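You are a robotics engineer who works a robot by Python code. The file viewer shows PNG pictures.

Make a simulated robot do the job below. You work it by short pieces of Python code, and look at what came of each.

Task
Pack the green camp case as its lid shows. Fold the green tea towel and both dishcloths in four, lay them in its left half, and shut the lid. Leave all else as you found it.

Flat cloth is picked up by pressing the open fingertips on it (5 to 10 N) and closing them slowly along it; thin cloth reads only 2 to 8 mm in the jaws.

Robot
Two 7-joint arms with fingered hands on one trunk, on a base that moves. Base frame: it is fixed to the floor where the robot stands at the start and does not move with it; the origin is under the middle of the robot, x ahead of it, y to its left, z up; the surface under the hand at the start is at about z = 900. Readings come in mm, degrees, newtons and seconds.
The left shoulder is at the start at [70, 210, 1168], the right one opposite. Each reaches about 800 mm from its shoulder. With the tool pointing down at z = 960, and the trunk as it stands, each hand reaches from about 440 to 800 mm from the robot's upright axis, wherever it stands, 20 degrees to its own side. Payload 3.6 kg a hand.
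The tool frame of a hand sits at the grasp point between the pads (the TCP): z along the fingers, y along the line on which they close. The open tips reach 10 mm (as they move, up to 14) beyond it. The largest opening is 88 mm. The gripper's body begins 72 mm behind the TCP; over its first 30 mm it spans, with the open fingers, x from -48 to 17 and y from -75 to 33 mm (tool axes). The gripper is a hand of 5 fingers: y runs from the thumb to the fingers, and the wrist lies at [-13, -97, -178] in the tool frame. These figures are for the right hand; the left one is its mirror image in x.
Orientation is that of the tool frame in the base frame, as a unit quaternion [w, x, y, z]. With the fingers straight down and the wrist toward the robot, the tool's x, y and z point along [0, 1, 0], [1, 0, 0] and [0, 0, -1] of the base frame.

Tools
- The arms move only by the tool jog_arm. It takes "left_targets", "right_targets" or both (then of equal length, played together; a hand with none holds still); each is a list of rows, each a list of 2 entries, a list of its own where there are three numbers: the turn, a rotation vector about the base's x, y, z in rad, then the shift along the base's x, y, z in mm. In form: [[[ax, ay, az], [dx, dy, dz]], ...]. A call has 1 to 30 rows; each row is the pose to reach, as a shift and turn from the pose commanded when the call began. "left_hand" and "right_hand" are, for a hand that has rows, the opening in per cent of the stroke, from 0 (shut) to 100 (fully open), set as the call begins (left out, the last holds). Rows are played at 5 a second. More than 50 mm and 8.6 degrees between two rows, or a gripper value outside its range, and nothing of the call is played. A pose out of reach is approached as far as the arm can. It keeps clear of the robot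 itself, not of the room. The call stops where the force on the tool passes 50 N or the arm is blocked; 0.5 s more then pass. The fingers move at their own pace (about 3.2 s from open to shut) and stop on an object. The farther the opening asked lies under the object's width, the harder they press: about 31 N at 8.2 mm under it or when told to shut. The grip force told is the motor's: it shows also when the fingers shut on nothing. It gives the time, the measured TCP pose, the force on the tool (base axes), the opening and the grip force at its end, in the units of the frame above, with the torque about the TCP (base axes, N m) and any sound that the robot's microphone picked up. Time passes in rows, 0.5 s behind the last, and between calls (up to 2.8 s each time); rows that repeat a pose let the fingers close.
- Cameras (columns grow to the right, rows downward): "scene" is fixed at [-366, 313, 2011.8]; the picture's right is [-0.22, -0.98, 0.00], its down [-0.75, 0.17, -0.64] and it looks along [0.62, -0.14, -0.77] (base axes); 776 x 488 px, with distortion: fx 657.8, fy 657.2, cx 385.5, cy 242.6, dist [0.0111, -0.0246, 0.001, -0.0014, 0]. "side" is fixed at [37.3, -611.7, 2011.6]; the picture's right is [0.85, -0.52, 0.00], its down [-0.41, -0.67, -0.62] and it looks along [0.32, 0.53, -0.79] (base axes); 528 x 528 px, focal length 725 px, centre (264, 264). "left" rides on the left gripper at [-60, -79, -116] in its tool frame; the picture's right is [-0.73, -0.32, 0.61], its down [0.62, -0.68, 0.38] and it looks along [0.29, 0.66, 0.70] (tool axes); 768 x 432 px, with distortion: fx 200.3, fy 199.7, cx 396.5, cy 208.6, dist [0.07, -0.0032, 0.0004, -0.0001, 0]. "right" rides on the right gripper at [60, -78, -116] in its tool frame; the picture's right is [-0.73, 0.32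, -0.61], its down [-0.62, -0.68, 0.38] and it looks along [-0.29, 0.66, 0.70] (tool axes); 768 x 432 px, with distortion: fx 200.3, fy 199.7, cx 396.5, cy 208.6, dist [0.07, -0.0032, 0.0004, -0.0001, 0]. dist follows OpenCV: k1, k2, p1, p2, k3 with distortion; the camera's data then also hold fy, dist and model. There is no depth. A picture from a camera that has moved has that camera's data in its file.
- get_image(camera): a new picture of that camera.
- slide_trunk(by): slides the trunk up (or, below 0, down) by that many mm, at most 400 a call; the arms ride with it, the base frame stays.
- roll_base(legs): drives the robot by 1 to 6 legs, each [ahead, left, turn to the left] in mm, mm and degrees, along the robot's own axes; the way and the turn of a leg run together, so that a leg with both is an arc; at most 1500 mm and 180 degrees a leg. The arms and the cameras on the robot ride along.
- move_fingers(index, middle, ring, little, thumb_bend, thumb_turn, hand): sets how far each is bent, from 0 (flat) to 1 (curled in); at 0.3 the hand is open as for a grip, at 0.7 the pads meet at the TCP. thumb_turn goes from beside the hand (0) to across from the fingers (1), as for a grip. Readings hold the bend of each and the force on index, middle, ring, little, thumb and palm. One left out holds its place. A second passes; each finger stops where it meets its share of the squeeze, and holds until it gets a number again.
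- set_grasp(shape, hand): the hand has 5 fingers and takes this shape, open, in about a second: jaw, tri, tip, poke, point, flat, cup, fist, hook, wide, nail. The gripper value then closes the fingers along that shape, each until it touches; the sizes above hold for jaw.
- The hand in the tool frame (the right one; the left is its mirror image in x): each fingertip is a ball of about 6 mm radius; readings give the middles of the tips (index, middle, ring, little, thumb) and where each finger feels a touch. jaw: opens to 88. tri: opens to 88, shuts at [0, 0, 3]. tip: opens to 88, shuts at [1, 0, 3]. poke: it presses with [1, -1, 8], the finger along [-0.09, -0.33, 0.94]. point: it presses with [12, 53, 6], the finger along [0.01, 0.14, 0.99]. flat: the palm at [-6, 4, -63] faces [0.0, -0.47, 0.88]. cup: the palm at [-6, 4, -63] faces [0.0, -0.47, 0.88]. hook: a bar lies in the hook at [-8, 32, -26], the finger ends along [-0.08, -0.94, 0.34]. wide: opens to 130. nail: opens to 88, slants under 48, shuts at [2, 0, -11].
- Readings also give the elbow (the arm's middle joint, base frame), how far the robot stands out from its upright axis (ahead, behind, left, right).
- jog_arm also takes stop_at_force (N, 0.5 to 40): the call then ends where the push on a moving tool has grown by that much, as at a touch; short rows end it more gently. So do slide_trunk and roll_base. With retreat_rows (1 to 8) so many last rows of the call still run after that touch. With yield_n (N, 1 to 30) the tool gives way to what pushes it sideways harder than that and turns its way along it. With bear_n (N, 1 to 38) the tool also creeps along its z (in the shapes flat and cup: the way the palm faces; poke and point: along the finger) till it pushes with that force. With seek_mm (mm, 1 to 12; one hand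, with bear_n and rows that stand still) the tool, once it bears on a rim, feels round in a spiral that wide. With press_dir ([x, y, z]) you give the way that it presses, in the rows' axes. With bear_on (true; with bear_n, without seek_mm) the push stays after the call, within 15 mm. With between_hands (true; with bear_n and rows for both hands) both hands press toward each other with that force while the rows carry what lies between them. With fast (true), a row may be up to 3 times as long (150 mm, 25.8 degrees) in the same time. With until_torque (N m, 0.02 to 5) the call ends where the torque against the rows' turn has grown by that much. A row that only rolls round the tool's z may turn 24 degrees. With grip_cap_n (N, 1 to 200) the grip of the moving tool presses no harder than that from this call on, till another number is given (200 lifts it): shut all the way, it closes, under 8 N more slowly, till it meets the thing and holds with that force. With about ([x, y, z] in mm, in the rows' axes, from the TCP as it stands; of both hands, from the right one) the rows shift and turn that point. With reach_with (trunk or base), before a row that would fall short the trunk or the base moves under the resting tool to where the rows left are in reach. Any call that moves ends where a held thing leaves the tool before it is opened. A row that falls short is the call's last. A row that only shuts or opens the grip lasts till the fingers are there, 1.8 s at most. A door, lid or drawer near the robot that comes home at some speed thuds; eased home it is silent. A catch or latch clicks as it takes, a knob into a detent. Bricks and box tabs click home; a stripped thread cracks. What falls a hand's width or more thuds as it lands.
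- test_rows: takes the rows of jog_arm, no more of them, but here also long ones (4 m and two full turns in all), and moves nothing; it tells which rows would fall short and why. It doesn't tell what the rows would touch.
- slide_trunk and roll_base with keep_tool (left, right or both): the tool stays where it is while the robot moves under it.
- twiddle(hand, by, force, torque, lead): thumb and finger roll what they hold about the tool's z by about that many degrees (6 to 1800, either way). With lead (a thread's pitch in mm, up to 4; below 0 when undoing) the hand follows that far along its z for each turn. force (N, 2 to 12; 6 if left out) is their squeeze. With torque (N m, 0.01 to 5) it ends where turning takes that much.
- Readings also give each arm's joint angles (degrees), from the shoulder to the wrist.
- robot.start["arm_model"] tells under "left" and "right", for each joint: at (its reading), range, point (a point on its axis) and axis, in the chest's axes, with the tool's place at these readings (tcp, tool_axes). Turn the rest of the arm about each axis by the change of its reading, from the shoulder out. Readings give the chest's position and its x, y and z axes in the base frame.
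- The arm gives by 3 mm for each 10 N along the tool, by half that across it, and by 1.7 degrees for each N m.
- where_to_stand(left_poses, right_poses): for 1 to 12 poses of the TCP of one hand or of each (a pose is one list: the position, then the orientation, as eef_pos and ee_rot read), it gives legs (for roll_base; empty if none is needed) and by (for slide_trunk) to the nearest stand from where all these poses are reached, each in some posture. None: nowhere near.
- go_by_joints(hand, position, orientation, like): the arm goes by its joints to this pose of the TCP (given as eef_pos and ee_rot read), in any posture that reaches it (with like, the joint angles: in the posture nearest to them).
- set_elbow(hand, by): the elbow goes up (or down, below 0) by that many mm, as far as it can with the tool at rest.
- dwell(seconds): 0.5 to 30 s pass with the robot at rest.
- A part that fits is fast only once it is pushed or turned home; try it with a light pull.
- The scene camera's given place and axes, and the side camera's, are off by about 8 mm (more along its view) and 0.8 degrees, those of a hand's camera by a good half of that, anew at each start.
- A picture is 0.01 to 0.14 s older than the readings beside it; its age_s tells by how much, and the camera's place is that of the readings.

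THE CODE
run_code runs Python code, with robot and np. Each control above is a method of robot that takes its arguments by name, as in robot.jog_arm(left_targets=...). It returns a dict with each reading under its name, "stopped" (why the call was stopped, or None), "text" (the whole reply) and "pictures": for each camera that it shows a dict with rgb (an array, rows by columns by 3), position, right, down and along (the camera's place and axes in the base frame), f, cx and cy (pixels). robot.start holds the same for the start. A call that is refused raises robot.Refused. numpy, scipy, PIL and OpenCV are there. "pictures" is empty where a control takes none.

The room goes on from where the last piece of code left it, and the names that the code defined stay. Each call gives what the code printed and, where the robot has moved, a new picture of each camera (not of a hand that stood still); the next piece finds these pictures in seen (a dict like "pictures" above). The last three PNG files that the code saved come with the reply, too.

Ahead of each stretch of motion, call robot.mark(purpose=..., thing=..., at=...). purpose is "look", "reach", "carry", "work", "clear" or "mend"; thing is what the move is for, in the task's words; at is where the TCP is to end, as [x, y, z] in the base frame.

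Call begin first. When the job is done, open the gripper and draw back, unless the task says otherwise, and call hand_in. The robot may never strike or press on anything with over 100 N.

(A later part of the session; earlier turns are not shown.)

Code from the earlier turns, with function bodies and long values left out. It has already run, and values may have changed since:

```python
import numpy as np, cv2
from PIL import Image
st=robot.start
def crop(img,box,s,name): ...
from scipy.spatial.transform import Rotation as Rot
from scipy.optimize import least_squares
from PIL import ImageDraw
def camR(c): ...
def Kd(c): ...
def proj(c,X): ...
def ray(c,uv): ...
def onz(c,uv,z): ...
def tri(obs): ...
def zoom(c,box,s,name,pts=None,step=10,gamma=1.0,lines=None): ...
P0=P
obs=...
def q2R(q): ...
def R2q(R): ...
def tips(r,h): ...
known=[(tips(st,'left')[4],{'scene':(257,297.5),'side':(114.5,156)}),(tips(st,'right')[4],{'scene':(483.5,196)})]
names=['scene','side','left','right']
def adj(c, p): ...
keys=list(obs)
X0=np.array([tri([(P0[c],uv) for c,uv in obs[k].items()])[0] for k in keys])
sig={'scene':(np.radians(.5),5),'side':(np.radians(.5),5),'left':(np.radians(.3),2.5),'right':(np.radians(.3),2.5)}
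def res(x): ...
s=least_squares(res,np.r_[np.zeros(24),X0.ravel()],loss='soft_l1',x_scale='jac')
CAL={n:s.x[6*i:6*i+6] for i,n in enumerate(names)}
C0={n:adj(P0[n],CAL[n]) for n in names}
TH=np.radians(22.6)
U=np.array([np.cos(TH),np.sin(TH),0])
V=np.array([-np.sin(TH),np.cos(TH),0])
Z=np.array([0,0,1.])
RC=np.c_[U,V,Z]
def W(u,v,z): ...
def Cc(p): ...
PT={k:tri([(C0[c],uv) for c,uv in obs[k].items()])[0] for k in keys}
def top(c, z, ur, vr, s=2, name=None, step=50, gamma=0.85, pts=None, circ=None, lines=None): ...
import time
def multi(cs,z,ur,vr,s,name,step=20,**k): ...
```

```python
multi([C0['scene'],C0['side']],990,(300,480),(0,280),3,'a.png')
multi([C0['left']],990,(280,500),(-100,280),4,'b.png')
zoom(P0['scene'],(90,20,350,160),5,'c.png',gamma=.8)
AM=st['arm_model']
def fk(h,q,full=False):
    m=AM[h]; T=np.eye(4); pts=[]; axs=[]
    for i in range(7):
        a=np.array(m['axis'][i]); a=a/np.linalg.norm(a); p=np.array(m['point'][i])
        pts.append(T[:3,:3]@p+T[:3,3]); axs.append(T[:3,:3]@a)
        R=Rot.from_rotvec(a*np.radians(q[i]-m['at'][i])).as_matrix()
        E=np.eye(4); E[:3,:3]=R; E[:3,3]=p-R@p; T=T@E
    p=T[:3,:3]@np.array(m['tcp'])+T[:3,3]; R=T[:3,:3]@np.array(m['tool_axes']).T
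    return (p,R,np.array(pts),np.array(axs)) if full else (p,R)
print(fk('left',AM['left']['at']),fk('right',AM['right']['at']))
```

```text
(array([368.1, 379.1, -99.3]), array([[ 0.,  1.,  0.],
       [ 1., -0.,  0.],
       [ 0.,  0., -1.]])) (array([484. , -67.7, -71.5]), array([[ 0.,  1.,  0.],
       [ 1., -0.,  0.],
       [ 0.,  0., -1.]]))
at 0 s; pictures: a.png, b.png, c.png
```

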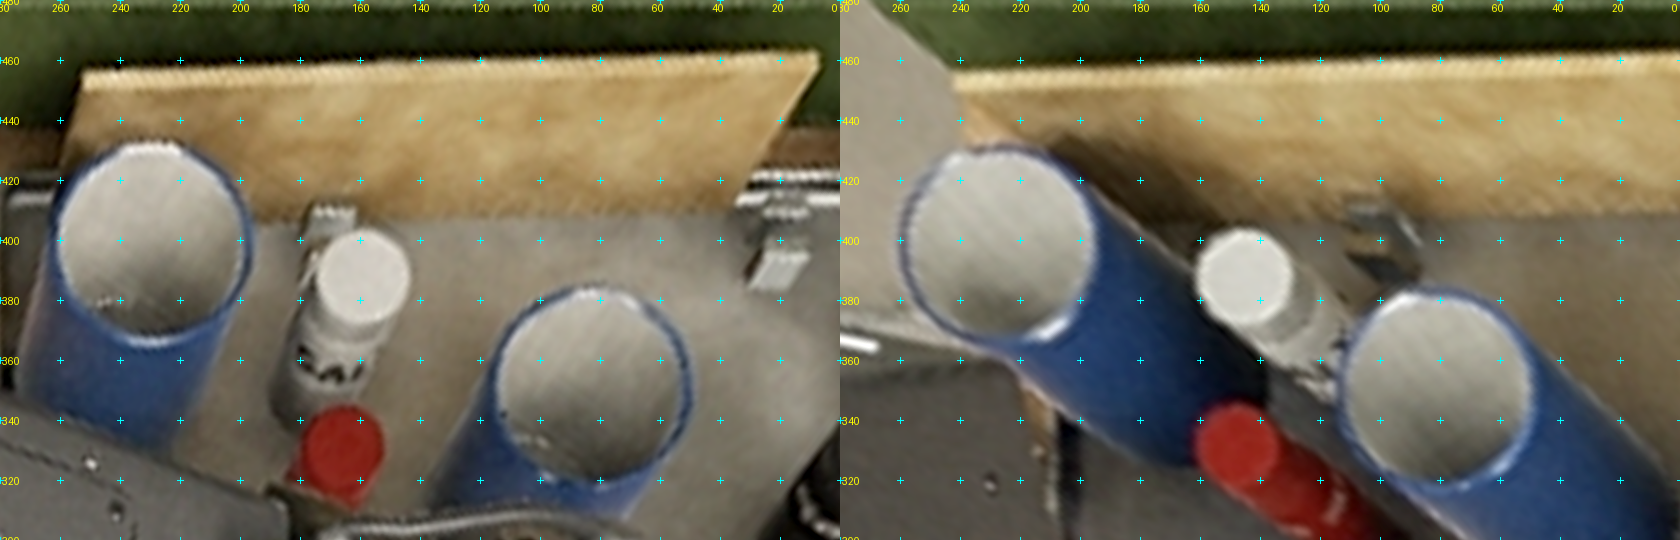

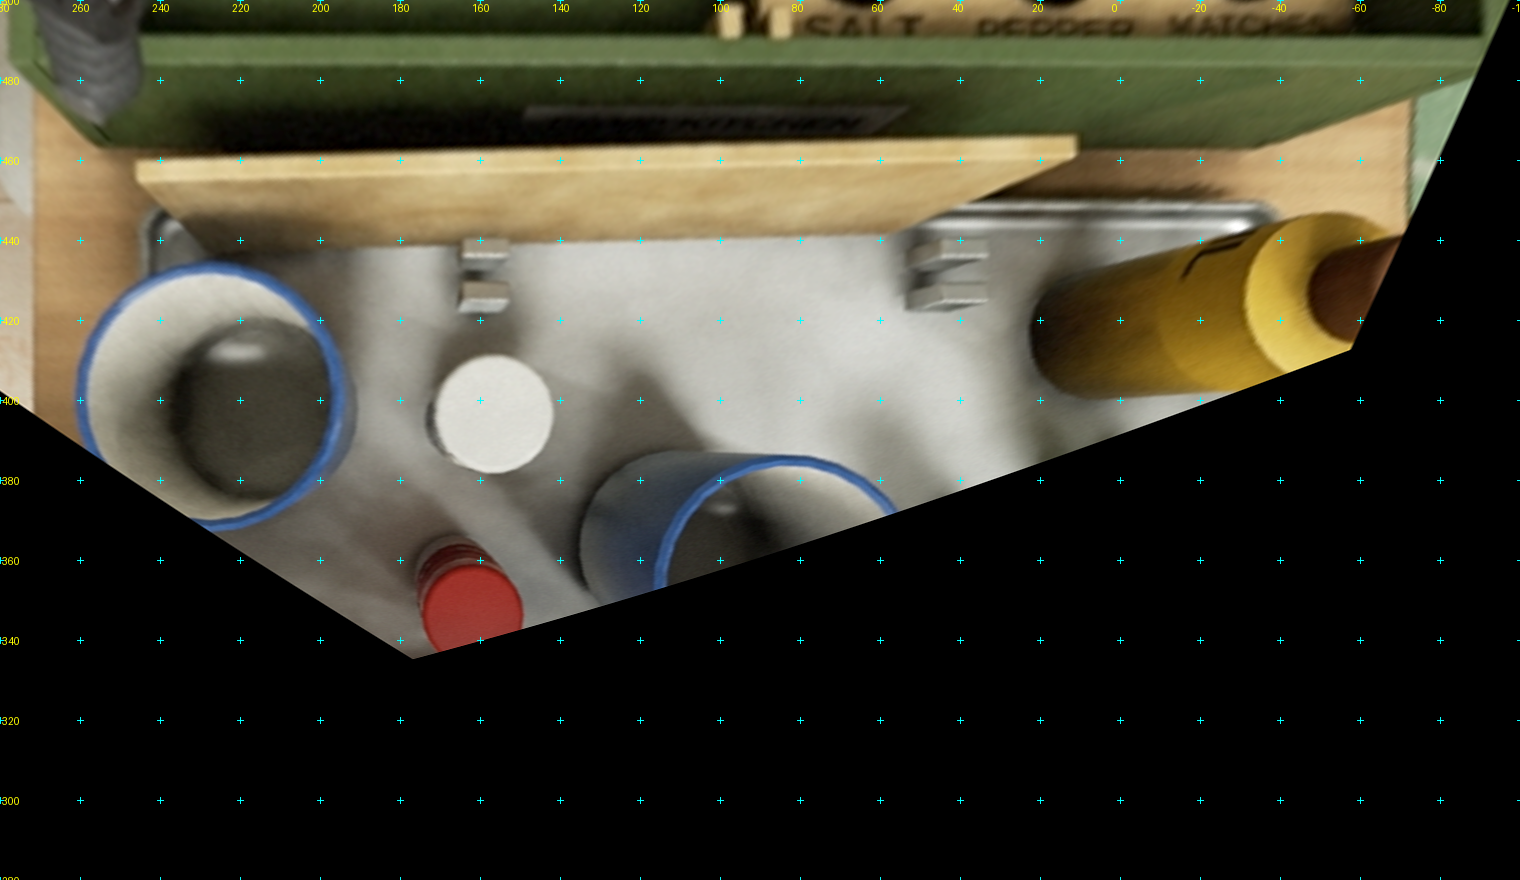

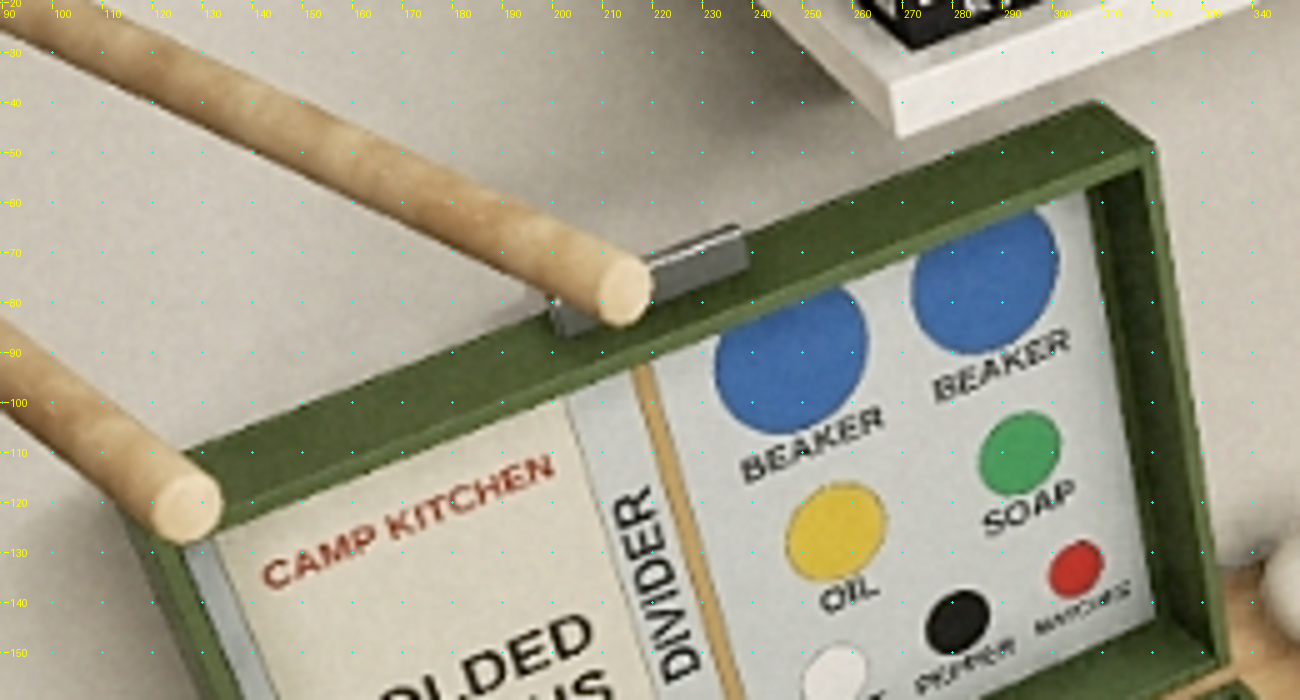

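```python
def Rt(yaw=0,pitch=0,roll=0):
    # tool down, wrist toward the robot; yaw (deg, left +) in the counter frame; pitch>0 swings the fingertips toward tool +y; roll about tool y
    R0=np.c_[V,U,-Z]
    return Rot.from_rotvec(Z*np.radians(yaw)).as_matrix()@R0@Rot.from_rotvec([-np.radians(pitch),0,0]).as_matrix()@Rot.from_rotvec([0,np.radians(roll),0]).as_matrix()
def chest_of(u,v,hd=0,dz=0):
    return W(u,v,1168.3+dz),Rot.from_rotvec(Z*(TH+np.radians(hd))).as_matrix()
QN={'left':np.array([60,70,-60,120,89,-50,20.]),'right':np.array([60,70,-60,120,89,-50,20.])}
def ik(h,p,R,ch,q0=None,wn=0.02):
    cp,cR=ch; pl=cR.T@(p-cp); Rl=cR.T@R
    rg=np.array(AM[h]['range']); mid=rg.mean(1); half=(rg[:,1]-rg[:,0])/2
    q=np.array(q0 if q0 is not None else QN[h],float)
    for it in range(120):
        pp,RR,pts,axs=fk(h,q,True)
        e=np.r_[(pl-pp)/200,Rot.from_matrix(Rl@RR.T).as_rotvec()]
        J=np.r_[np.cross(axs,pp-pts).T/200,axs.T]
        Jp=J.T@np.linalg.inv(J@J.T+1e-3*np.eye(6))
        x=(q-mid)/half; g=-(x**7)*0.25 if it<100 else 0*x
        dq=Jp@e+(np.eye(7)-Jp@J)@g
        dq*=min(1,0.3/np.abs(dq).max()) if np.abs(dq).max()>0 else 1
        q=np.clip(q+np.degrees(dq),rg[:,0],rg[:,1])
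    pp,RR,pts,axs=fk(h,q,True)
    err=np.linalg.norm(pl-pp)+200*np.linalg.norm(Rot.from_matrix(Rl@RR.T).as_rotvec())
    return q,err,np.minimum(q-rg[:,0],rg[:,1]-q).min(),Cc(cR@pts[3]+cp)
poses={'left':[('div',463,126,962,1.5),('divP',628,78.5,966,-90),('divP+',628,78.5,1040,-90),('bkA',400,228,975,-20),('bkL',699,17,980,-30),('salt',396,155,962,-20),('saltP',543,33.5,966,-30),('match',341,160,960,-30),('matchP',543,-89,962,-30)],
'right':[('div',463,126,962,1.5),('divP',628,78.5,966,90),('oil',426,-67,968,45),('oilP',612,17,972,30),('soap',359,-77,968,30),('soapP',612,-73,972,30),('pep',340,-21,962,30),('pepP',543,-28,966,30),('bkB',351,82,975,30),('bkR',698,-73,980,30)]}
for (u0,v0,dz) in [(-60,50,0),(-60,50,120),(-110,50,60)]:
    print(u0,v0,dz)
    for h in poses:
        for n,u,v,z,yw in poses[h]:
            q,e,m,el=ik(h,W(u,v,z),Rt(yw),chest_of(u0,v0,0,dz)); print(' ',h,n,q.round(),round(e,1),round(m),el.round())
for d in (16,20,25):
    print([Cc(np.array(C0['scene']['position'])+ray(C0['scene'],uv)[0]*657*d/w).round() for uv,w in [((214,78),13),((127,121),14)]])
```

```text
-60 50 0
  left div [ 106.   32. -115.  113.   58.  -67.   93.] 0.0 14 [ 275.  397. 1236.]
  left divP [ 84.   3. -76.  23. 111. -78. -75.] 41.8 3 [ 315.  247. 1146.]
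  left divP+ [ 92.   2. -78.  21. 114. -78. -72.] 42.2 3 [ 315.  244. 1185.]
  left bkA [ 91.  65. -95. 130.  59. -62.  53.] 0.0 14 [ 164.  524. 1171.]
  left bkL [ 85.  -5. -84.  25.  83. -52.  -1.] 54.8 18 [ 310.  204. 1146.]
  left salt [  97.   50. -104.  129.   53.  -64.   70.] 0.0 15 [ 226.  476. 1190.]
  left saltP [ 89.  20. -94.  83.  67. -56.  41.] 0.0 25 [ 306.  337. 1164.]
  left match [  93.   57. -101.  140.   52.  -63.   62.] 0.0 4 [ 197.  502. 1173.]
  left matchP [ 88.  -2. -93.  62.  66. -57.  42.] 0.0 21 [ 313.  220. 1158.]
  right div [ 107.    3. -115.   94.   67.  -66.   98.] 0.0 15 [ 305. -153. 1249.]
  right divP [ 83.  -3. -72.  22. 106. -76. -71.] 52.4 5 [ 312. -118. 1143.]
  right oil [ 84.  54. -88. 118.  72. -55.  23.] 0.0 26 [ 211. -392. 1150.]
  right oilP [ 86.  18. -87.  63.  75. -55.  19.] 0.0 26 [ 308. -228. 1151.]
  right soap [ 92.  60. -98. 137.  57. -62.  56.] 0.0 7 [ 187. -412. 1171.]
  right soapP [ 85.  30. -85.  68.  79. -54.  10.] 0.0 27 [ 288. -290. 1148.]
  right pep [  99.   47. -106.  138.   51.  -64.   72.] 0.0 6 [ 237. -366. 1196.]
  right pepP [ 87.  34. -91.  90.  69. -55.  32.] 0.0 26 [ 277. -311. 1156.]
  right bkB [ 108.   22. -110.  126.   57.  -62.   86.] 0.0 18 [ 291. -253. 1248.]
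  right bkR [ 85.   6. -72.  19.  85. -57. -21.] 18.7 17 [ 316. -166. 1153.]
-60 50 120
  left div [  83.   31. -109.  106.   38.  -68.   94.] 0.0 13 [ 281.  396. 1245.]
  left divP [ 72.   4. -71.  25. 104. -69. -79.] 61.1 12 [ 303.  252. 1201.]
  left divP+ [ 79.   3. -74.  24. 108. -75. -76.] 46.6 6 [ 312.  250. 1241.]
  left bkA [ 59.  62. -82. 124.  38. -57.  53.] 0.0 20 [ 157.  515. 1204.]
  left bkL [ 74.  -5. -92.  24.  87. -40.  -2.] 92.3 18 [ 299.  205. 1203.]
  left salt [ 67.  49. -94. 122.  31. -62.  67.] 0.0 19 [ 214.  470. 1200.]
  left saltP [ 69.  18. -84.  76.  50. -52.  36.] 0.0 29 [ 290.  324. 1183.]
  left match [ 58.  55. -88. 131.  29. -61.  57.] 0.0 13 [ 176.  495. 1184.]
  left matchP [ 70.  -5. -86.  53.  48. -51.  38.] 0.0 18 [ 293.  202. 1186.]
  right div [  86.    3. -113.   87.   47.  -68.   99.] 0.0 13 [ 314. -153. 1255.]
  right divP [ 71.  -3. -70.  23. 100. -68. -76.] 72.1 13 [ 300. -119. 1199.]
  right oil [ 59.  51. -78. 111.  56. -50.  19.] 0.0 31 [ 197. -380. 1181.]
  right oilP [ 69.  14. -77.  55.  61. -48.  13.] 0.0 33 [ 295. -207. 1187.]
  right soap [ 58.  57. -85. 129.  34. -58.  53.] 0.0 15 [ 171. -404. 1190.]
  right soapP [ 68.  26. -74.  61.  67. -48.   5.] 0.0 33 [ 278. -269. 1186.]
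  right pep [ 66.  47. -97. 130.  28. -64.  66.] 0.0 14 [ 218. -365. 1192.]
  right pepP [ 66.  31. -81.  83.  54. -51.  28.] 0.0 30 [ 264. -296. 1181.]
  right bkB [  82.   23. -109.  120.   34.  -66.   84.] 0.0 15 [ 297. -256. 1239.]
  right bkR [ 74.   6. -76.  19.  88. -45. -25.] 44.6 17 [ 306. -165. 1209.]
-110 50 60
  left div [  91.   29. -107.   98.   50.  -65.   85.] 0.0 16 [ 239.  386. 1225.]
  left divP [ 77.   2. -69.  21. 102. -75. -79.] 96.9 6 [ 260.  241. 1173.]
  left divP+ [ 84.   1. -69.  19. 104. -79. -76.] 89.9 2 [ 265.  240. 1209.]
  left bkA [ 76.  58. -87. 117.  53. -57.  48.] 0.0 24 [ 138.  505. 1185.]
  left bkL [ 77.  -5. -87.  23.  85. -46.  -4.] 139.7 18 [ 254.  204. 1162.]
  left salt [ 81.  46. -96. 116.  46. -60.  62.] 0.0 21 [ 187.  461. 1190.]
  left saltP [ 77.  13. -84.  63.  63. -53.  26.] 0.0 28 [ 257.  297. 1166.]
  left match [ 75.  54. -92. 127.  46. -59.  53.] 0.0 17 [ 156.  489. 1176.]
  left matchP [ 78. -14. -84.  32.  64. -50.  21.] 0.0 9 [ 244.  159. 1172.]
  right div [  92.    3. -109.   79.   56.  -65.   88.] 0.0 16 [ 266. -149. 1229.]
  right divP [ 77.  -4. -68.  20.  99. -73. -75.] 109.7 8 [ 257. -115. 1169.]
  right oil [ 72.  47. -82. 103.  69. -52.  13.] 0.0 29 [ 178. -367. 1163.]
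  right oilP [ 78.   2. -74.  29.  74. -50.  -6.] 0.0 25 [ 261. -143. 1174.]
  right soap [ 75.  55. -90. 123.  50. -58.  48.] 0.0 21 [ 151. -396. 1178.]
  right soapP [ 77.  16. -73.  39.  78. -52. -10.] 0.0 29 [ 255. -217. 1167.]
  right pep [ 81.  45. -98. 125.  44. -61.  62.] 0.0 19 [ 190. -360. 1188.]
  right pepP [ 76.  26. -82.  71.  67. -52.  19.] 0.0 29 [ 238. -271. 1163.]
  right bkB [  91.   24. -105.  114.   48.  -62.   75.] 0.0 19 [ 250. -260. 1226.]
  right bkR [ 78.   5. -76.  19.  87. -50. -23.] 97.7 17 [ 261. -163. 1170.]
[array([ 406.,  225., 1546.]), array([ 371.,  338., 1561.])]
[array([ 564.,  174., 1430.]), array([ 520.,  316., 1449.])]
[array([ 760.,  111., 1284.]), array([ 706.,  288., 1308.])]
at 0 s; pictures: none, as the robot has not moved
```

```python
def evalstand(u0,v0,hd,dz,poses,verbose=False):
    out=[]
    for h in poses:
        for n,u,v,z,yw in poses[h]:
            q,e,m,el=ik(h,W(u,v,z),Rt(yw),chest_of(u0,v0,hd,dz))
            if verbose: print(' ',h,n,q.round(),round(e,1),round(m),el.round())
            out.append(f"{h[0]}.{n}:{'X%d'%e if e>1 else int(m)}")
    return ' '.join(out)
for a in [(0,0,-22.6,0),(0,0,-22.6,100),(0,50,0,100),(-20,50,-10,100),(-30,60,-15,60),(-10,30,-10,120)]:
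    print(a,evalstand(*a,poses))
def pose(u,v,z,yw,pt=0,rl=0): return W(u,v,z).tolist()+R2q(Rt(yw,pt,rl))
r=robot.where_to_stand(left_poses=[pose(*p[1:]) for p in poses['left'][:3]]); print(r['text'])
r=robot.where_to_stand(left_poses=[pose(*p[1:]) for p in poses['left']],right_poses=[pose(*p[1:]) for p in poses['right'][2:]]); print(r['text'])
```

```text
(0, 0, -22.6, 0) l.div:X24 l.divP:15 l.divP+:9 l.bkA:X94 l.bkL:24 l.salt:X174 l.saltP:18 l.match:X299 l.matchP:17 r.div:X58 r.divP:X234 r.oil:27 r.oilP:2 r.soap:15 r.soapP:17 r.pep:16 r.pepP:22 r.bkB:12 r.bkR:X128
(0, 0, -22.6, 100) l.div:3 l.divP:20 l.divP+:16 l.bkA:X22 l.bkL:30 l.salt:X68 l.saltP:23 l.match:X148 l.matchP:19 r.div:X55 r.divP:X255 r.oil:28 r.oilP:X32 r.soap:20 r.soapP:14 r.pep:17 r.pepP:21 r.bkB:13 r.bkR:X137
(0, 50, 0, 100) l.div:8 l.divP:12 l.divP+:10 l.bkA:6 l.bkL:18 l.salt:8 l.saltP:24 l.match:X4 l.matchP:23 r.div:10 r.divP:X2 r.oil:17 r.oilP:28 r.soap:1 r.soapP:30 r.pep:1 r.pepP:26 r.bkB:11 r.bkR:31
(-20, 50, -10, 100) l.div:6 l.divP:15 l.divP+:12 l.bkA:3 l.bkL:31 l.salt:4 l.saltP:24 l.match:X38 l.matchP:22 r.div:12 r.divP:X68 r.oil:28 r.oilP:27 r.soap:12 r.soapP:31 r.pep:12 r.pepP:28 r.bkB:15 r.bkR:X36
(-30, 60, -15, 60) l.div:5 l.divP:15 l.divP+:11 l.bkA:X6 l.bkL:28 l.salt:0 l.saltP:22 l.match:X101 l.matchP:21 r.div:11 r.divP:X104 r.oil:28 r.oilP:18 r.soap:15 r.soapP:29 r.pep:14 r.pepP:28 r.bkB:19 r.bkR:X63
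(-10, 30, -10, 120) l.div:5 l.divP:16 l.divP+:14 l.bkA:4 l.bkL:32 l.salt:4 l.saltP:24 l.match:X30 l.matchP:22 r.div:10 r.divP:X73 r.oil:28 r.oilP:25 r.soap:13 r.soapP:31 r.pep:13 r.pepP:28 r.bkB:14 r.bkR:X30
legs: [[-75.0, 150.0, 0.0], [0.0, 0.0, -15.0]]
by: 0.0
legs: None
by: None
at 0 s; pictures: scene, side
```

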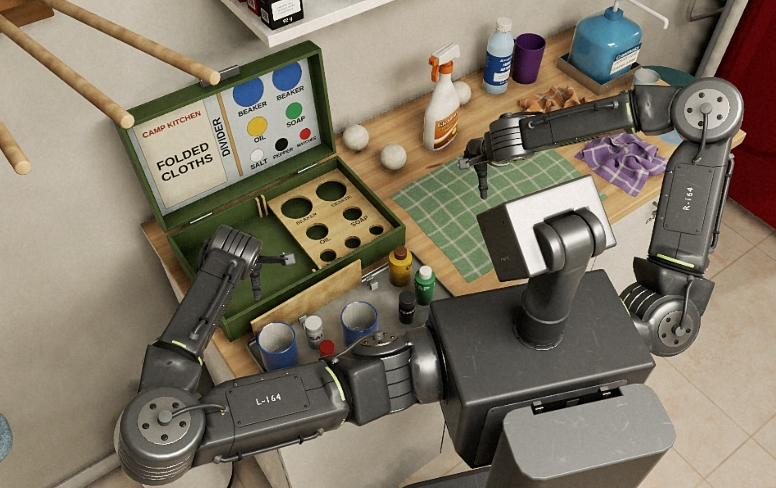

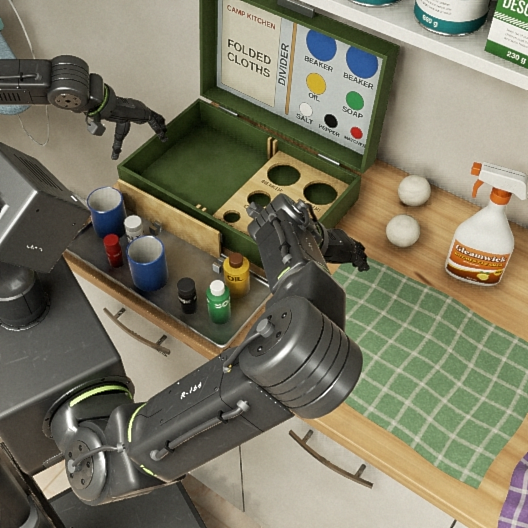

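```python
cand={'left':[('div',463,126,962,[1.5]),('divP',628,78.5,966,[-90]),('divP+',628,78.5,1035,[-90]),('bkA',400,228,975,[-20,-45,-70]),('bkL',699,17,980,[-15,-35]),('salt',396,155,962,[-25,-50,-75]),('saltP',543,33.5,966,[-35]),('match',341,160,960,[-30,-60,-85]),('matchP',543,-89,962,[-35])],
'right':[('oil',426,-67,968,[45]),('oilP',612,17,972,[10,30]),('soap',359,-77,968,[30,60]),('soapP',612,-73,972,[20]),('pep',340,-21,962,[30,60,80]),('pepP',543,-28,966,[30]),('bkB',351,82,975,[30,60]),('bkR',698,-73,980,[0,20])]}
def best(u0,v0,hd,dz):
    out=[];mm=99
    for h in cand:
        for n,u,v,z,yws in cand[h]:
            b=[]
            for yw in yws:
                q,e,m,el=ik(h,W(u,v,z),Rt(yw),chest_of(u0,v0,hd,dz)); b.append((m if e<1 else -e,yw))
            m,yw=max(b); mm=min(mm,m); out.append(f"{n}:{m:.0f}@{yw:.0f}")
    return round(mm),' '.join(out)
t=time.time()
for a in [(-20,50,-5,100),(-20,100,-5,100),(-20,100,-10,100),(-20,130,-10,120),(-10,70,0,130),(-30,70,-7,60)]:
    print(a,*best(*a))
print(time.time()-t)
```

```text
(-20, 50, -5, 100) 8 div:8@2 divP:12@-90 divP+:10@-90 bkA:22@-70 bkL:25@-15 salt:22@-75 saltP:27@-35 match:15@-85 matchP:25@-35 oil:26@45 oilP:30@30 soap:16@60 soapP:29@20 pep:21@80 pepP:28@30 bkB:23@60 bkR:27@0
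(-20, 100, -5, 100) -9 div:9@2 divP:9@-90 divP+:10@-90 bkA:20@-70 bkL:-9@-15 salt:23@-75 saltP:26@-35 match:15@-85 matchP:22@-35 oil:26@45 oilP:31@30 soap:17@60 soapP:30@20 pep:20@80 pepP:29@30 bkB:18@60 bkR:30@0
(-20, 100, -10, 100) -2 div:7@2 divP:16@-90 divP+:14@-90 bkA:17@-70 bkL:25@-35 salt:19@-75 saltP:25@-35 match:12@-85 matchP:25@-35 oil:30@45 oilP:31@30 soap:21@60 soapP:31@20 pep:24@80 pepP:30@30 bkB:23@60 bkR:-2@0
(-20, 130, -10, 120) -8 div:7@2 divP:16@-90 divP+:15@-90 bkA:18@-70 bkL:-6@-15 salt:22@-75 saltP:25@-35 match:15@-85 matchP:23@-35 oil:33@45 oilP:32@30 soap:24@60 soapP:32@20 pep:26@80 pepP:31@30 bkB:22@60 bkR:-8@0
(-10, 70, 0, 130) -20 div:9@2 divP:-14@-90 divP+:8@-90 bkA:25@-70 bkL:-20@-15 salt:27@-75 saltP:27@-35 match:19@-85 matchP:20@-35 oil:23@45 oilP:31@30 soap:14@60 soapP:30@20 pep:17@80 pepP:29@30 bkB:18@60 bkR:34@20
(-30, 70, -7, 60) 8 div:9@2 divP:10@-90 divP+:8@-90 bkA:19@-70 bkL:24@-15 salt:20@-75 saltP:25@-35 match:12@-85 matchP:25@-35 oil:27@45 oilP:29@30 soap:17@60 soapP:28@20 pep:21@80 pepP:28@30 bkB:22@60 bkR:21@0
4.99522066116333
at 0 s; pictures: none, as the robot has not moved
```

```python
from scipy.spatial.transform import Slerp
S={'r':st}; LOG=[]; SHOTS=[]
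def upd(r):
    if 'left_eef_pos' in r: S['r']={**S['r'],**r}
    LOG.append({k:v for k,v in r.items() if k!='pictures'}); return r
def cur(h): r=S['r']; return np.array(r[h+'_eef_pos'],float),q2R(r[h+'_ee_rot'])
def ypr(R):
    M=np.c_[V,U,-Z].T@R   # = Rz(-yaw)*Rx(-pitch)*Ry(roll)
    a=Rot.from_matrix(M).as_euler('ZXY',degrees=True); return np.array([-a[0],-a[1],a[2]])
def show(hs=('left','right')):
    r=S['r']
    x,y,hd=r['robot x, y, heading']
    print('t',r['time'],'stopped',r.get('stopped'),'base',Cc([x,y,0])[:2],round(hd-22.6,1),'chest z',r['chest position'][2],[ (k,v) for k,v in LOG[-1].items() if 'sound' in k or 'heard' in k] if LOG else '')
    for h in hs:
        p,R=cur(h); print(' ',h,Cc(p),ypr(R),'F',Cc(r[h+'_force']),'T',np.round(Cc(r[h+'_ft_torque']),2).tolist(),'open',r[h+'_opening'],'grip',r[h+'_gripper_force'],'ff',r[h+'_finger forces'],'q',np.round(r[h+'_joint angles']).tolist(),'elb',Cc(r[h+'_elbow']).round())
def cam(n,keep=True):
    r=robot.get_image(camera=n); c=r['pictures'][n]
    if keep: SHOTS.append((n,c,S['r']['time']))
    return adj(c,CAL[n])
def drive(u,v,hd,**k):
    x,y,h0=S['r']['robot x, y, heading']; d=W(u,v,0)[:2]-[x,y]; th=np.radians(hd+22.6-h0); a=np.radians(h0)+th/2
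    b=np.array([[np.cos(a),np.sin(a)],[-np.sin(a),np.cos(a)]])@d*(1 if abs(th)<1e-4 else (th/2)/np.sin(th/2))
    return upd(robot.roll_base(legs=[[float(b[0]),float(b[1]),float(np.degrees(th))]],**k))
def mark(purpose,thing,p): robot.mark(purpose=purpose,thing=thing,at=[round(float(x),1) for x in W(*p[:3])])
def dense(h,wps,step=42,astep=7.8,blend=35,start=None):
    p0,R0=start if start is not None else cur(h)
    Ps=[p0];Rs=[R0];St=[]
    for w in wps:
        s_=step
        if isinstance(w[-1],dict): s_=w[-1].get('step',step); w=w[:-1]
        Ps.append(W(*w[:3])); Rs.append(Rs[-1] if len(w)==3 else (w[3] if isinstance(w[3],np.ndarray) else Rt(*w[3:]))); St.append(s_)
    n=len(wps); sl=Slerp(np.arange(n+1),Rot.from_matrix(np.array(Rs))); Ps=np.array(Ps)
    ts=np.linspace(0,n,n*60+1); Q=np.stack([np.interp(ts,np.arange(n+1),Ps[:,k]) for k in range(3)],1)
    L=np.linalg.norm(np.diff(Ps,axis=0),axis=1)+1e-9
    for i in range(1,n):
        a=min(blend/L[i-1],.45); b=min(blend/L[i],.45)
        A=Ps[i]+(Ps[i-1]-Ps[i])*a; B=Ps[i]+(Ps[i+1]-Ps[i])*b
        m=(ts>i-a)&(ts<i+b); s_=np.where(ts[m]<i,.5*(ts[m]-i+a)/a,.5+.5*(ts[m]-i)/b)[:,None]
        Q[m]=(1-s_)**2*A+2*s_*(1-s_)*Ps[i]+s_**2*B
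    RR=sl(ts); dp=np.linalg.norm(np.diff(Q,axis=0),axis=1); da=np.degrees((RR[1:]*RR[:-1].inv()).magnitude())
    seg=np.minimum((ts[:-1]+1e-9).astype(int),n-1)
    cost=np.maximum(dp/np.array(St)[seg],da/astep)+1e-9
    return dict(p0=p0,R0=R0,ts=ts,Q=Q,sl=sl,cost=cost)
def rows_of(ds,N=None,sync=False,ease=True):
    if sync:
        c=np.max([d['cost'] for d in ds],0)
        for d in ds: d['cost']=c
    tot=max(d['cost'].sum() for d in ds)
    if N is None: N=int(np.ceil(tot+(1.4 if ease else 0)))
    w=np.ones(N)
    if ease and N>=3: w[0]=.6; w[-1]=.35; w[-2]=min(w[-2],.75)
    f=np.cumsum(w)/w.sum(); out=[]
    for d in ds:
        c=np.r_[0,np.cumsum(d['cost'])]; t=np.clip(np.interp(f*c[-1],c,d['ts']),0,d['ts'][-1])
        Q=np.stack([np.interp(t,d['ts'],d['Q'][:,k]) for k in range(3)],1); RR=d['sl'](t)
        out.append([[(RR[i]*Rot.from_matrix(d['R0']).inv()).as_rotvec().round(5).tolist(),(Q[i]-d['p0']).round(2).tolist()] for i in range(N)])
    return out
def mk(left=None,right=None,N=None,sync=False,ease=True,hold=0,**k):
    hs=[(h,w) for h,w in (('left',left),('right',right)) if w is not None]
    rs=rows_of([dense(h,w,**k) for h,w in hs],N,sync,ease)
    return {h+'_targets':r+[r[-1]]*hold for (h,w),r in zip(hs,rs)}
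def test(left=None,right=None,**k):
    a=mk(left,right,**k); r=robot.test_rows(**a); print(len(list(a.values())[0]),'rows:',r['text'][:700])
def go(left=None,right=None,lh=None,rh=None,opt=None,quiet=False,**k):
    a=mk(left,right,**k)
    if lh is not None: a['left_hand']=float(lh)
    if rh is not None: a['right_hand']=float(rh)
    r=upd(robot.jog_arm(**a,**(opt or {})))
    if not quiet: show([h for h,w in (('left',left),('right',right)) if w is not None])
    return r
def grip(h,val,n=1,**opt):
    r=upd(robot.jog_arm(**{h+'_targets':[[[0,0,0],[0,0,0]]]*n,h+'_hand':float(val)},**opt)); show([h]); return r
mark('reach','divider',(463,116,1030))
r=drive(-25,60,-7); print(r['text']); 
r=upd(robot.slide_trunk(by=70)); show()
```

```text
time: 1.8
left_eef_pos: [209.8, 512.9, 1066.9]
left_ee_rot: [0.001, 0.605, 0.797, -0.001]
left_force: [-0.1, -0.7, 0.2]
left_ft_torque: [0.1, -0.02, 0.04]
left_opening: 87.8
left_gripper_force: 0.0
left_shape: jaw
left_bend: [0.3, 0.3, 0.3, 0.3, 0.3, 0.97]
left_finger forces: [0.0, 0.1, 0.0, 0.0, 0.0, 0.0]
left_fingertips: [[-5.6, 48.6, 2.0], [9.1, 50.0, 2.9], [22.4, 49.6, -0.6], [36.1, 47.6, -16.1], [0.3, -49.2, 1.1]]
left_joint angles: [48.1, 115.7, -41.2, 134.8, 89.5, -52.3, 33.1]
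left_elbow: [-179.0, 521.0, 1262.0]
right_eef_pos: [441.7, 113.5, 1095.7]
right_ee_rot: [0.001, 0.605, 0.797, -0.001]
right_force: [-0.1, -0.7, -0.1]
right_ft_torque: [0.09, -0.02, 0.05]
right_opening: 87.8
right_gripper_force: 0.1
right_shape: jaw
right_bend: [0.3, 0.3, 0.3, 0.3, 0.3, 0.97]
right_finger forces: [0.1, 0.0, 0.0, 0.0, 0.1, 0.0]
right_fingertips: [[5.7, 49.1, 2.4], [-8.3, 50.1, 3.1], [-23.1, 50.3, 0.1], [-36.3, 48.3, -15.4], [-0.5, -50.0, 0.9]]
right_joint angles: [142.9, 24.2, -129.3, 117.5, 88.7, -54.7, 88.7]
right_elbow: [290.0, -190.0, 1388.0]
trunk travel left (down, up): [-704.0, 236.0]
robot x, y, heading: [-44.8, 45.6, 15.7]
stands out: [550.0, 270.0, 570.0, 380.0]
chest position: [-43.5, 46.8, 1168.3]
chest axes: [[0.963, 0.2696, -0.001], [-0.2696, 0.963, -0.0019], [0.0005, 0.0021, 1.0]]
t 3.3 stopped None base [-23.8  59.3] -6.9 chest z 1238.9 []
  left [ 391.5  392.  1136.3] [-7.  -0.1 -0.1] F [-0.3 -0.6 -0.5] T [0.07, -0.06, 0.02] open 87.8 grip 0.1 ff [0.0, 0.0, 0.0, 0.0, 0.0, 0.0] q [48.0, 116.0, -42.0, 135.0, 89.0, -52.0, 33.0] elb [  35.  550. 1332.]
  right [ 452.3  -65.8 1164.8] [-7.  -0.1 -0.1] F [-0.4 -0.6  0.2] T [0.06, -0.05, 0.04] open 87.8 grip 0.1 ff [0.0, 0.0, 0.0, 0.0, 0.0, 0.1] q [143.0, 24.0, -129.0, 118.0, 88.0, -55.0, 89.0] elb [ 196. -286. 1458.]
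at 3 s; pictures: scene, right, left, side
```

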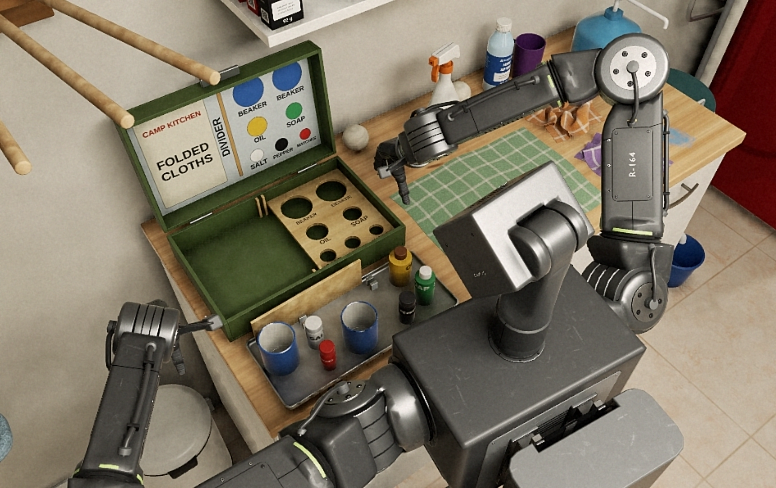

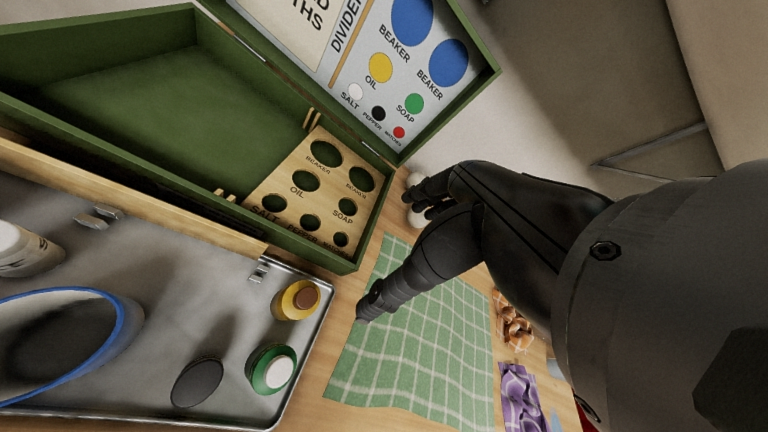

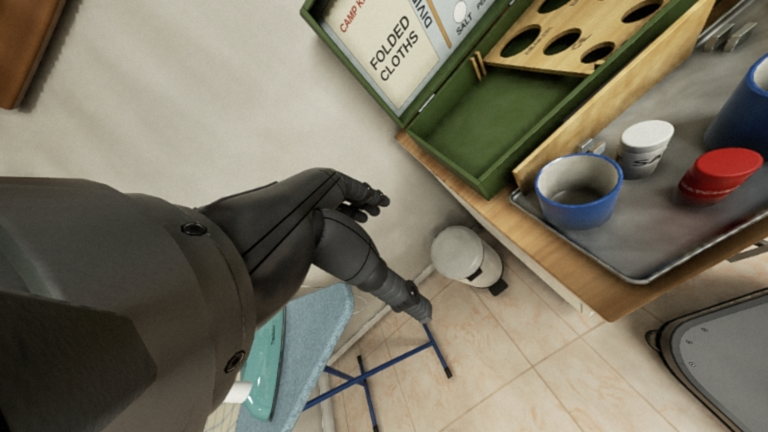

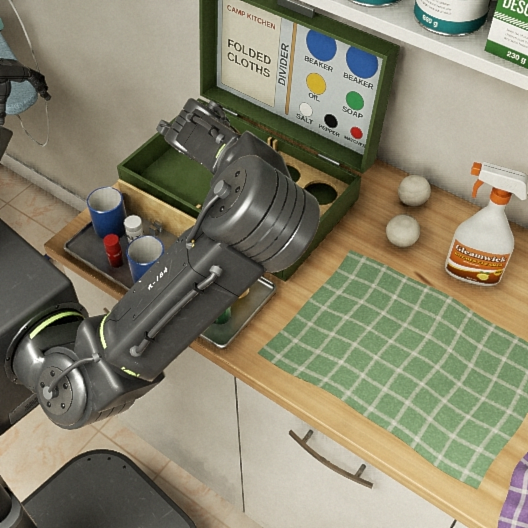

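```python
cL=cam('left'); cR=cam('right'); cS=cam('scene'); cD=cam('side')
test(left=[(450,200,1080,0),(463,116,1020,1.5)],right=[(420,-110,1085,45)])
test(left=[(450,200,1080,0),(463,116,1020,1.5),(463,116,964,1.5)],right=[(420,-110,1085,45)])
test(left=[(450,200,1080,0),(463,116,1020,1.5),(463,116,964,1.5),(463,116,1070,1.5),(618,78.5,1070,-90),(618,78.5,966,-90)],right=[(420,-110,1085,45)],N=30)
multi([cR,cL],980,(300,520),(-120,280),2,'a.png')
multi([cR,cL],937,(490,770),(-140,100),3,'b.png')
```

```text
9 rows: every row is in reach
left fingertips at the last pose, as now bent (base frame): [[429.0, 299.0, 1020.0], [424.0, 312.0, 1019.0], [418.0, 325.0, 1022.0], [411.0, 336.0, 1038.0], [336.0, 263.0, 1020.0]]
right fingertips at the last pose, as now bent (base frame): [[443.0, 106.0, 1084.0], [456.0, 101.0, 1083.0], [469.0, 96.0, 1086.0], [481.0, 89.0, 1102.0], [410.0, 12.0, 1085.0]]
11 rows: every row is in reach
left fingertips at the last pose, as now bent (base frame): [[429.0, 299.0, 964.0], [424.0, 312.0, 963.0], [418.0, 325.0, 966.0], [411.0, 336.0, 982.0], [336.0, 263.0, 964.0]]
right fingertips at the last pose, as now bent (base frame): [[443.0, 106.0, 1084.0], [456.0, 101.0, 1083.0], [469.0, 96.0, 1086.0], [481.0, 89.0, 1102.0], [410.0, 12.0, 1085.0]]
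30 rows: every row is in reach
left fingertips at the last pose, as now bent (base frame): [[554.0, 261.0, 966.0], [567.0, 266.0, 965.0], [580.0, 271.0, 968.0], [591.0, 278.0, 984.0], [520.0, 355.0, 966.0]]
right fingertips at the last pose, as now bent (base frame): [[443.0, 106.0, 1084.0], [456.0, 101.0, 1083.0], [469.0, 96.0, 1086.0], [481.0, 89.0, 1102.0], [410.0, 12.0, 1085.0]]
at 3 s; pictures: scene, side, a.png, b.png
```

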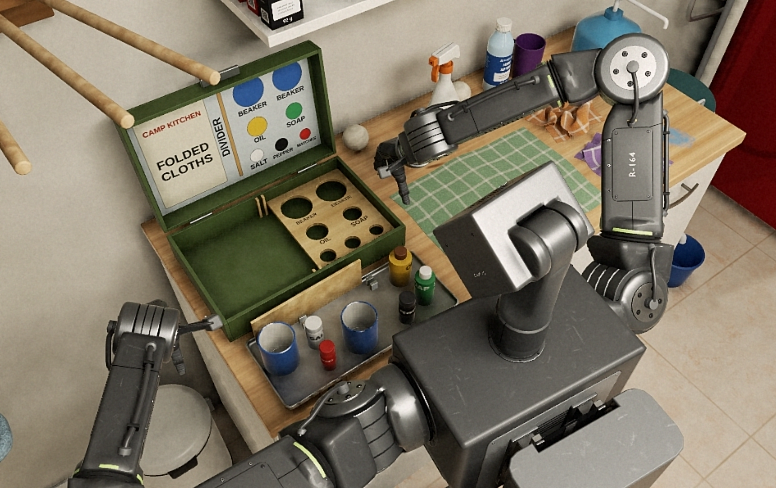

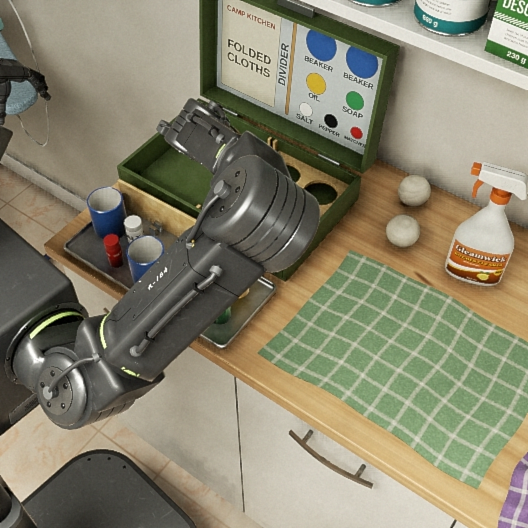

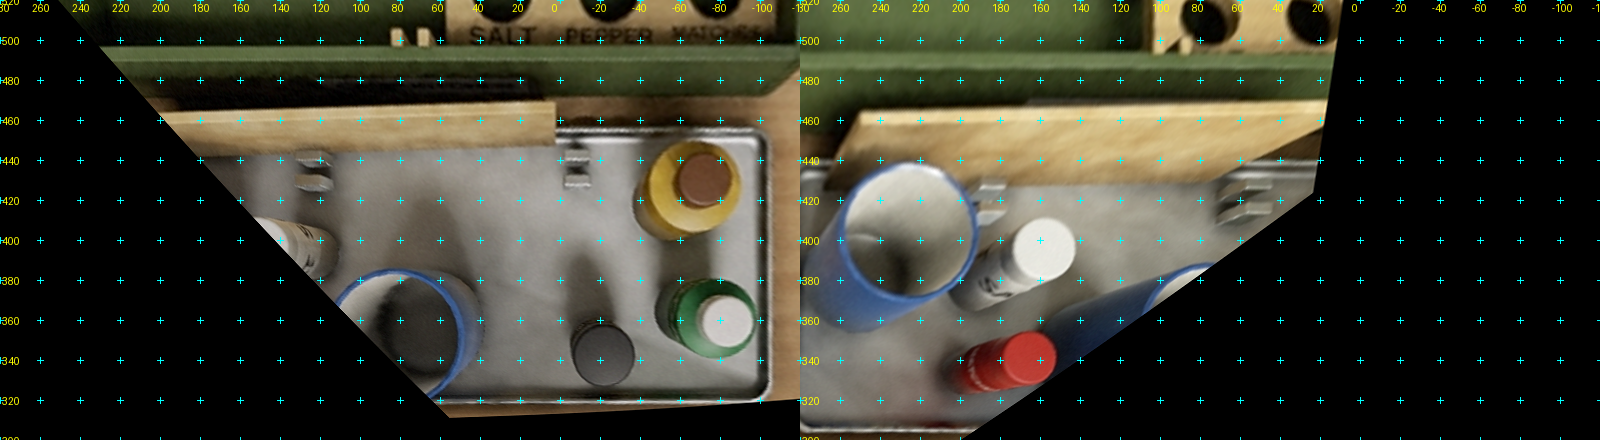

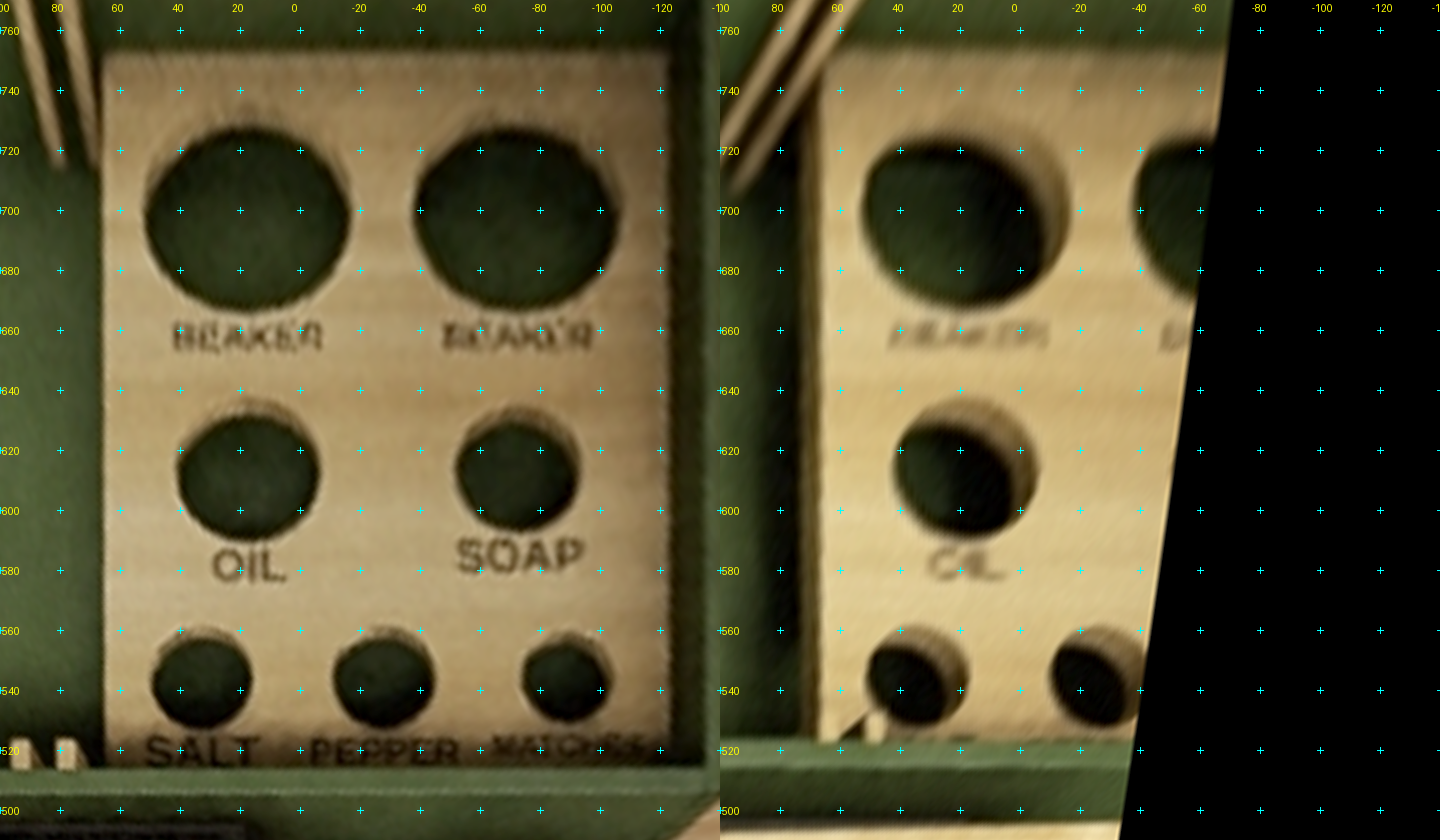

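```python
mark('reach','divider',(463.5,116,1000))
r=go(left=[(455,190,1065,0),(463.5,116,1030,1.5),(463.5,116,1000,1.5,{'step':25})],right=[(420,-110,1085,45)],lh=30)
cL=cam('left'); cR=cam('right')
tp=tips(S['r'],'left'); print(Cc(tp))
zoom(cL,(250,0,700,432),3,'a.png',pts=proj(cL,tp),step=0,lines=[proj(cL,[W(460.5+(249.4-v)*6.5/246.4,v,980) for v in np.linspace(3,249.4,20)])])
zoom(cR,(0,0,420,432),3,'b.png',pts=proj(cR,tp),step=0)
```

```text
t 7.0 stopped None base [-23.8  59.3] -6.9 chest z 1237.7 []
  left [ 462.5  115.2 1001.4] [1.3 0.1 0.2] F [ 0.1 -0.6  0.4] T [0.07, 0.01, 0.03] open 26.9 grip 0.1 ff [0.0, 0.0, 0.0, 0.0, 0.0, 0.0] q [107.0, 37.0, -121.0, 126.0, 50.0, -73.0, 108.0] elb [ 342.  393. 1299.]
  right [ 418.3 -110.9 1086.3] [45.   0.1  0.1] F [ 0.1 -0.6 -0.5] T [0.1, 0.0, 0.03] open 87.8 grip 0.2 ff [0.0, 0.0, 0.0, 0.0, 0.0, 0.0] q [124.0, 52.0, -124.0, 123.0, 93.0, -38.0, 17.0] elb [ 175. -405. 1340.]
[[ 482.   110.8  998.1]
 [ 481.8  123.9  998.4]
 [ 481.9  138.5 1001.2]
 [ 483.4  152.5 1011.3]
 [ 443.   115.4  999.4]]
at 7 s; pictures: scene, right, left, side, a.png, b.png
```

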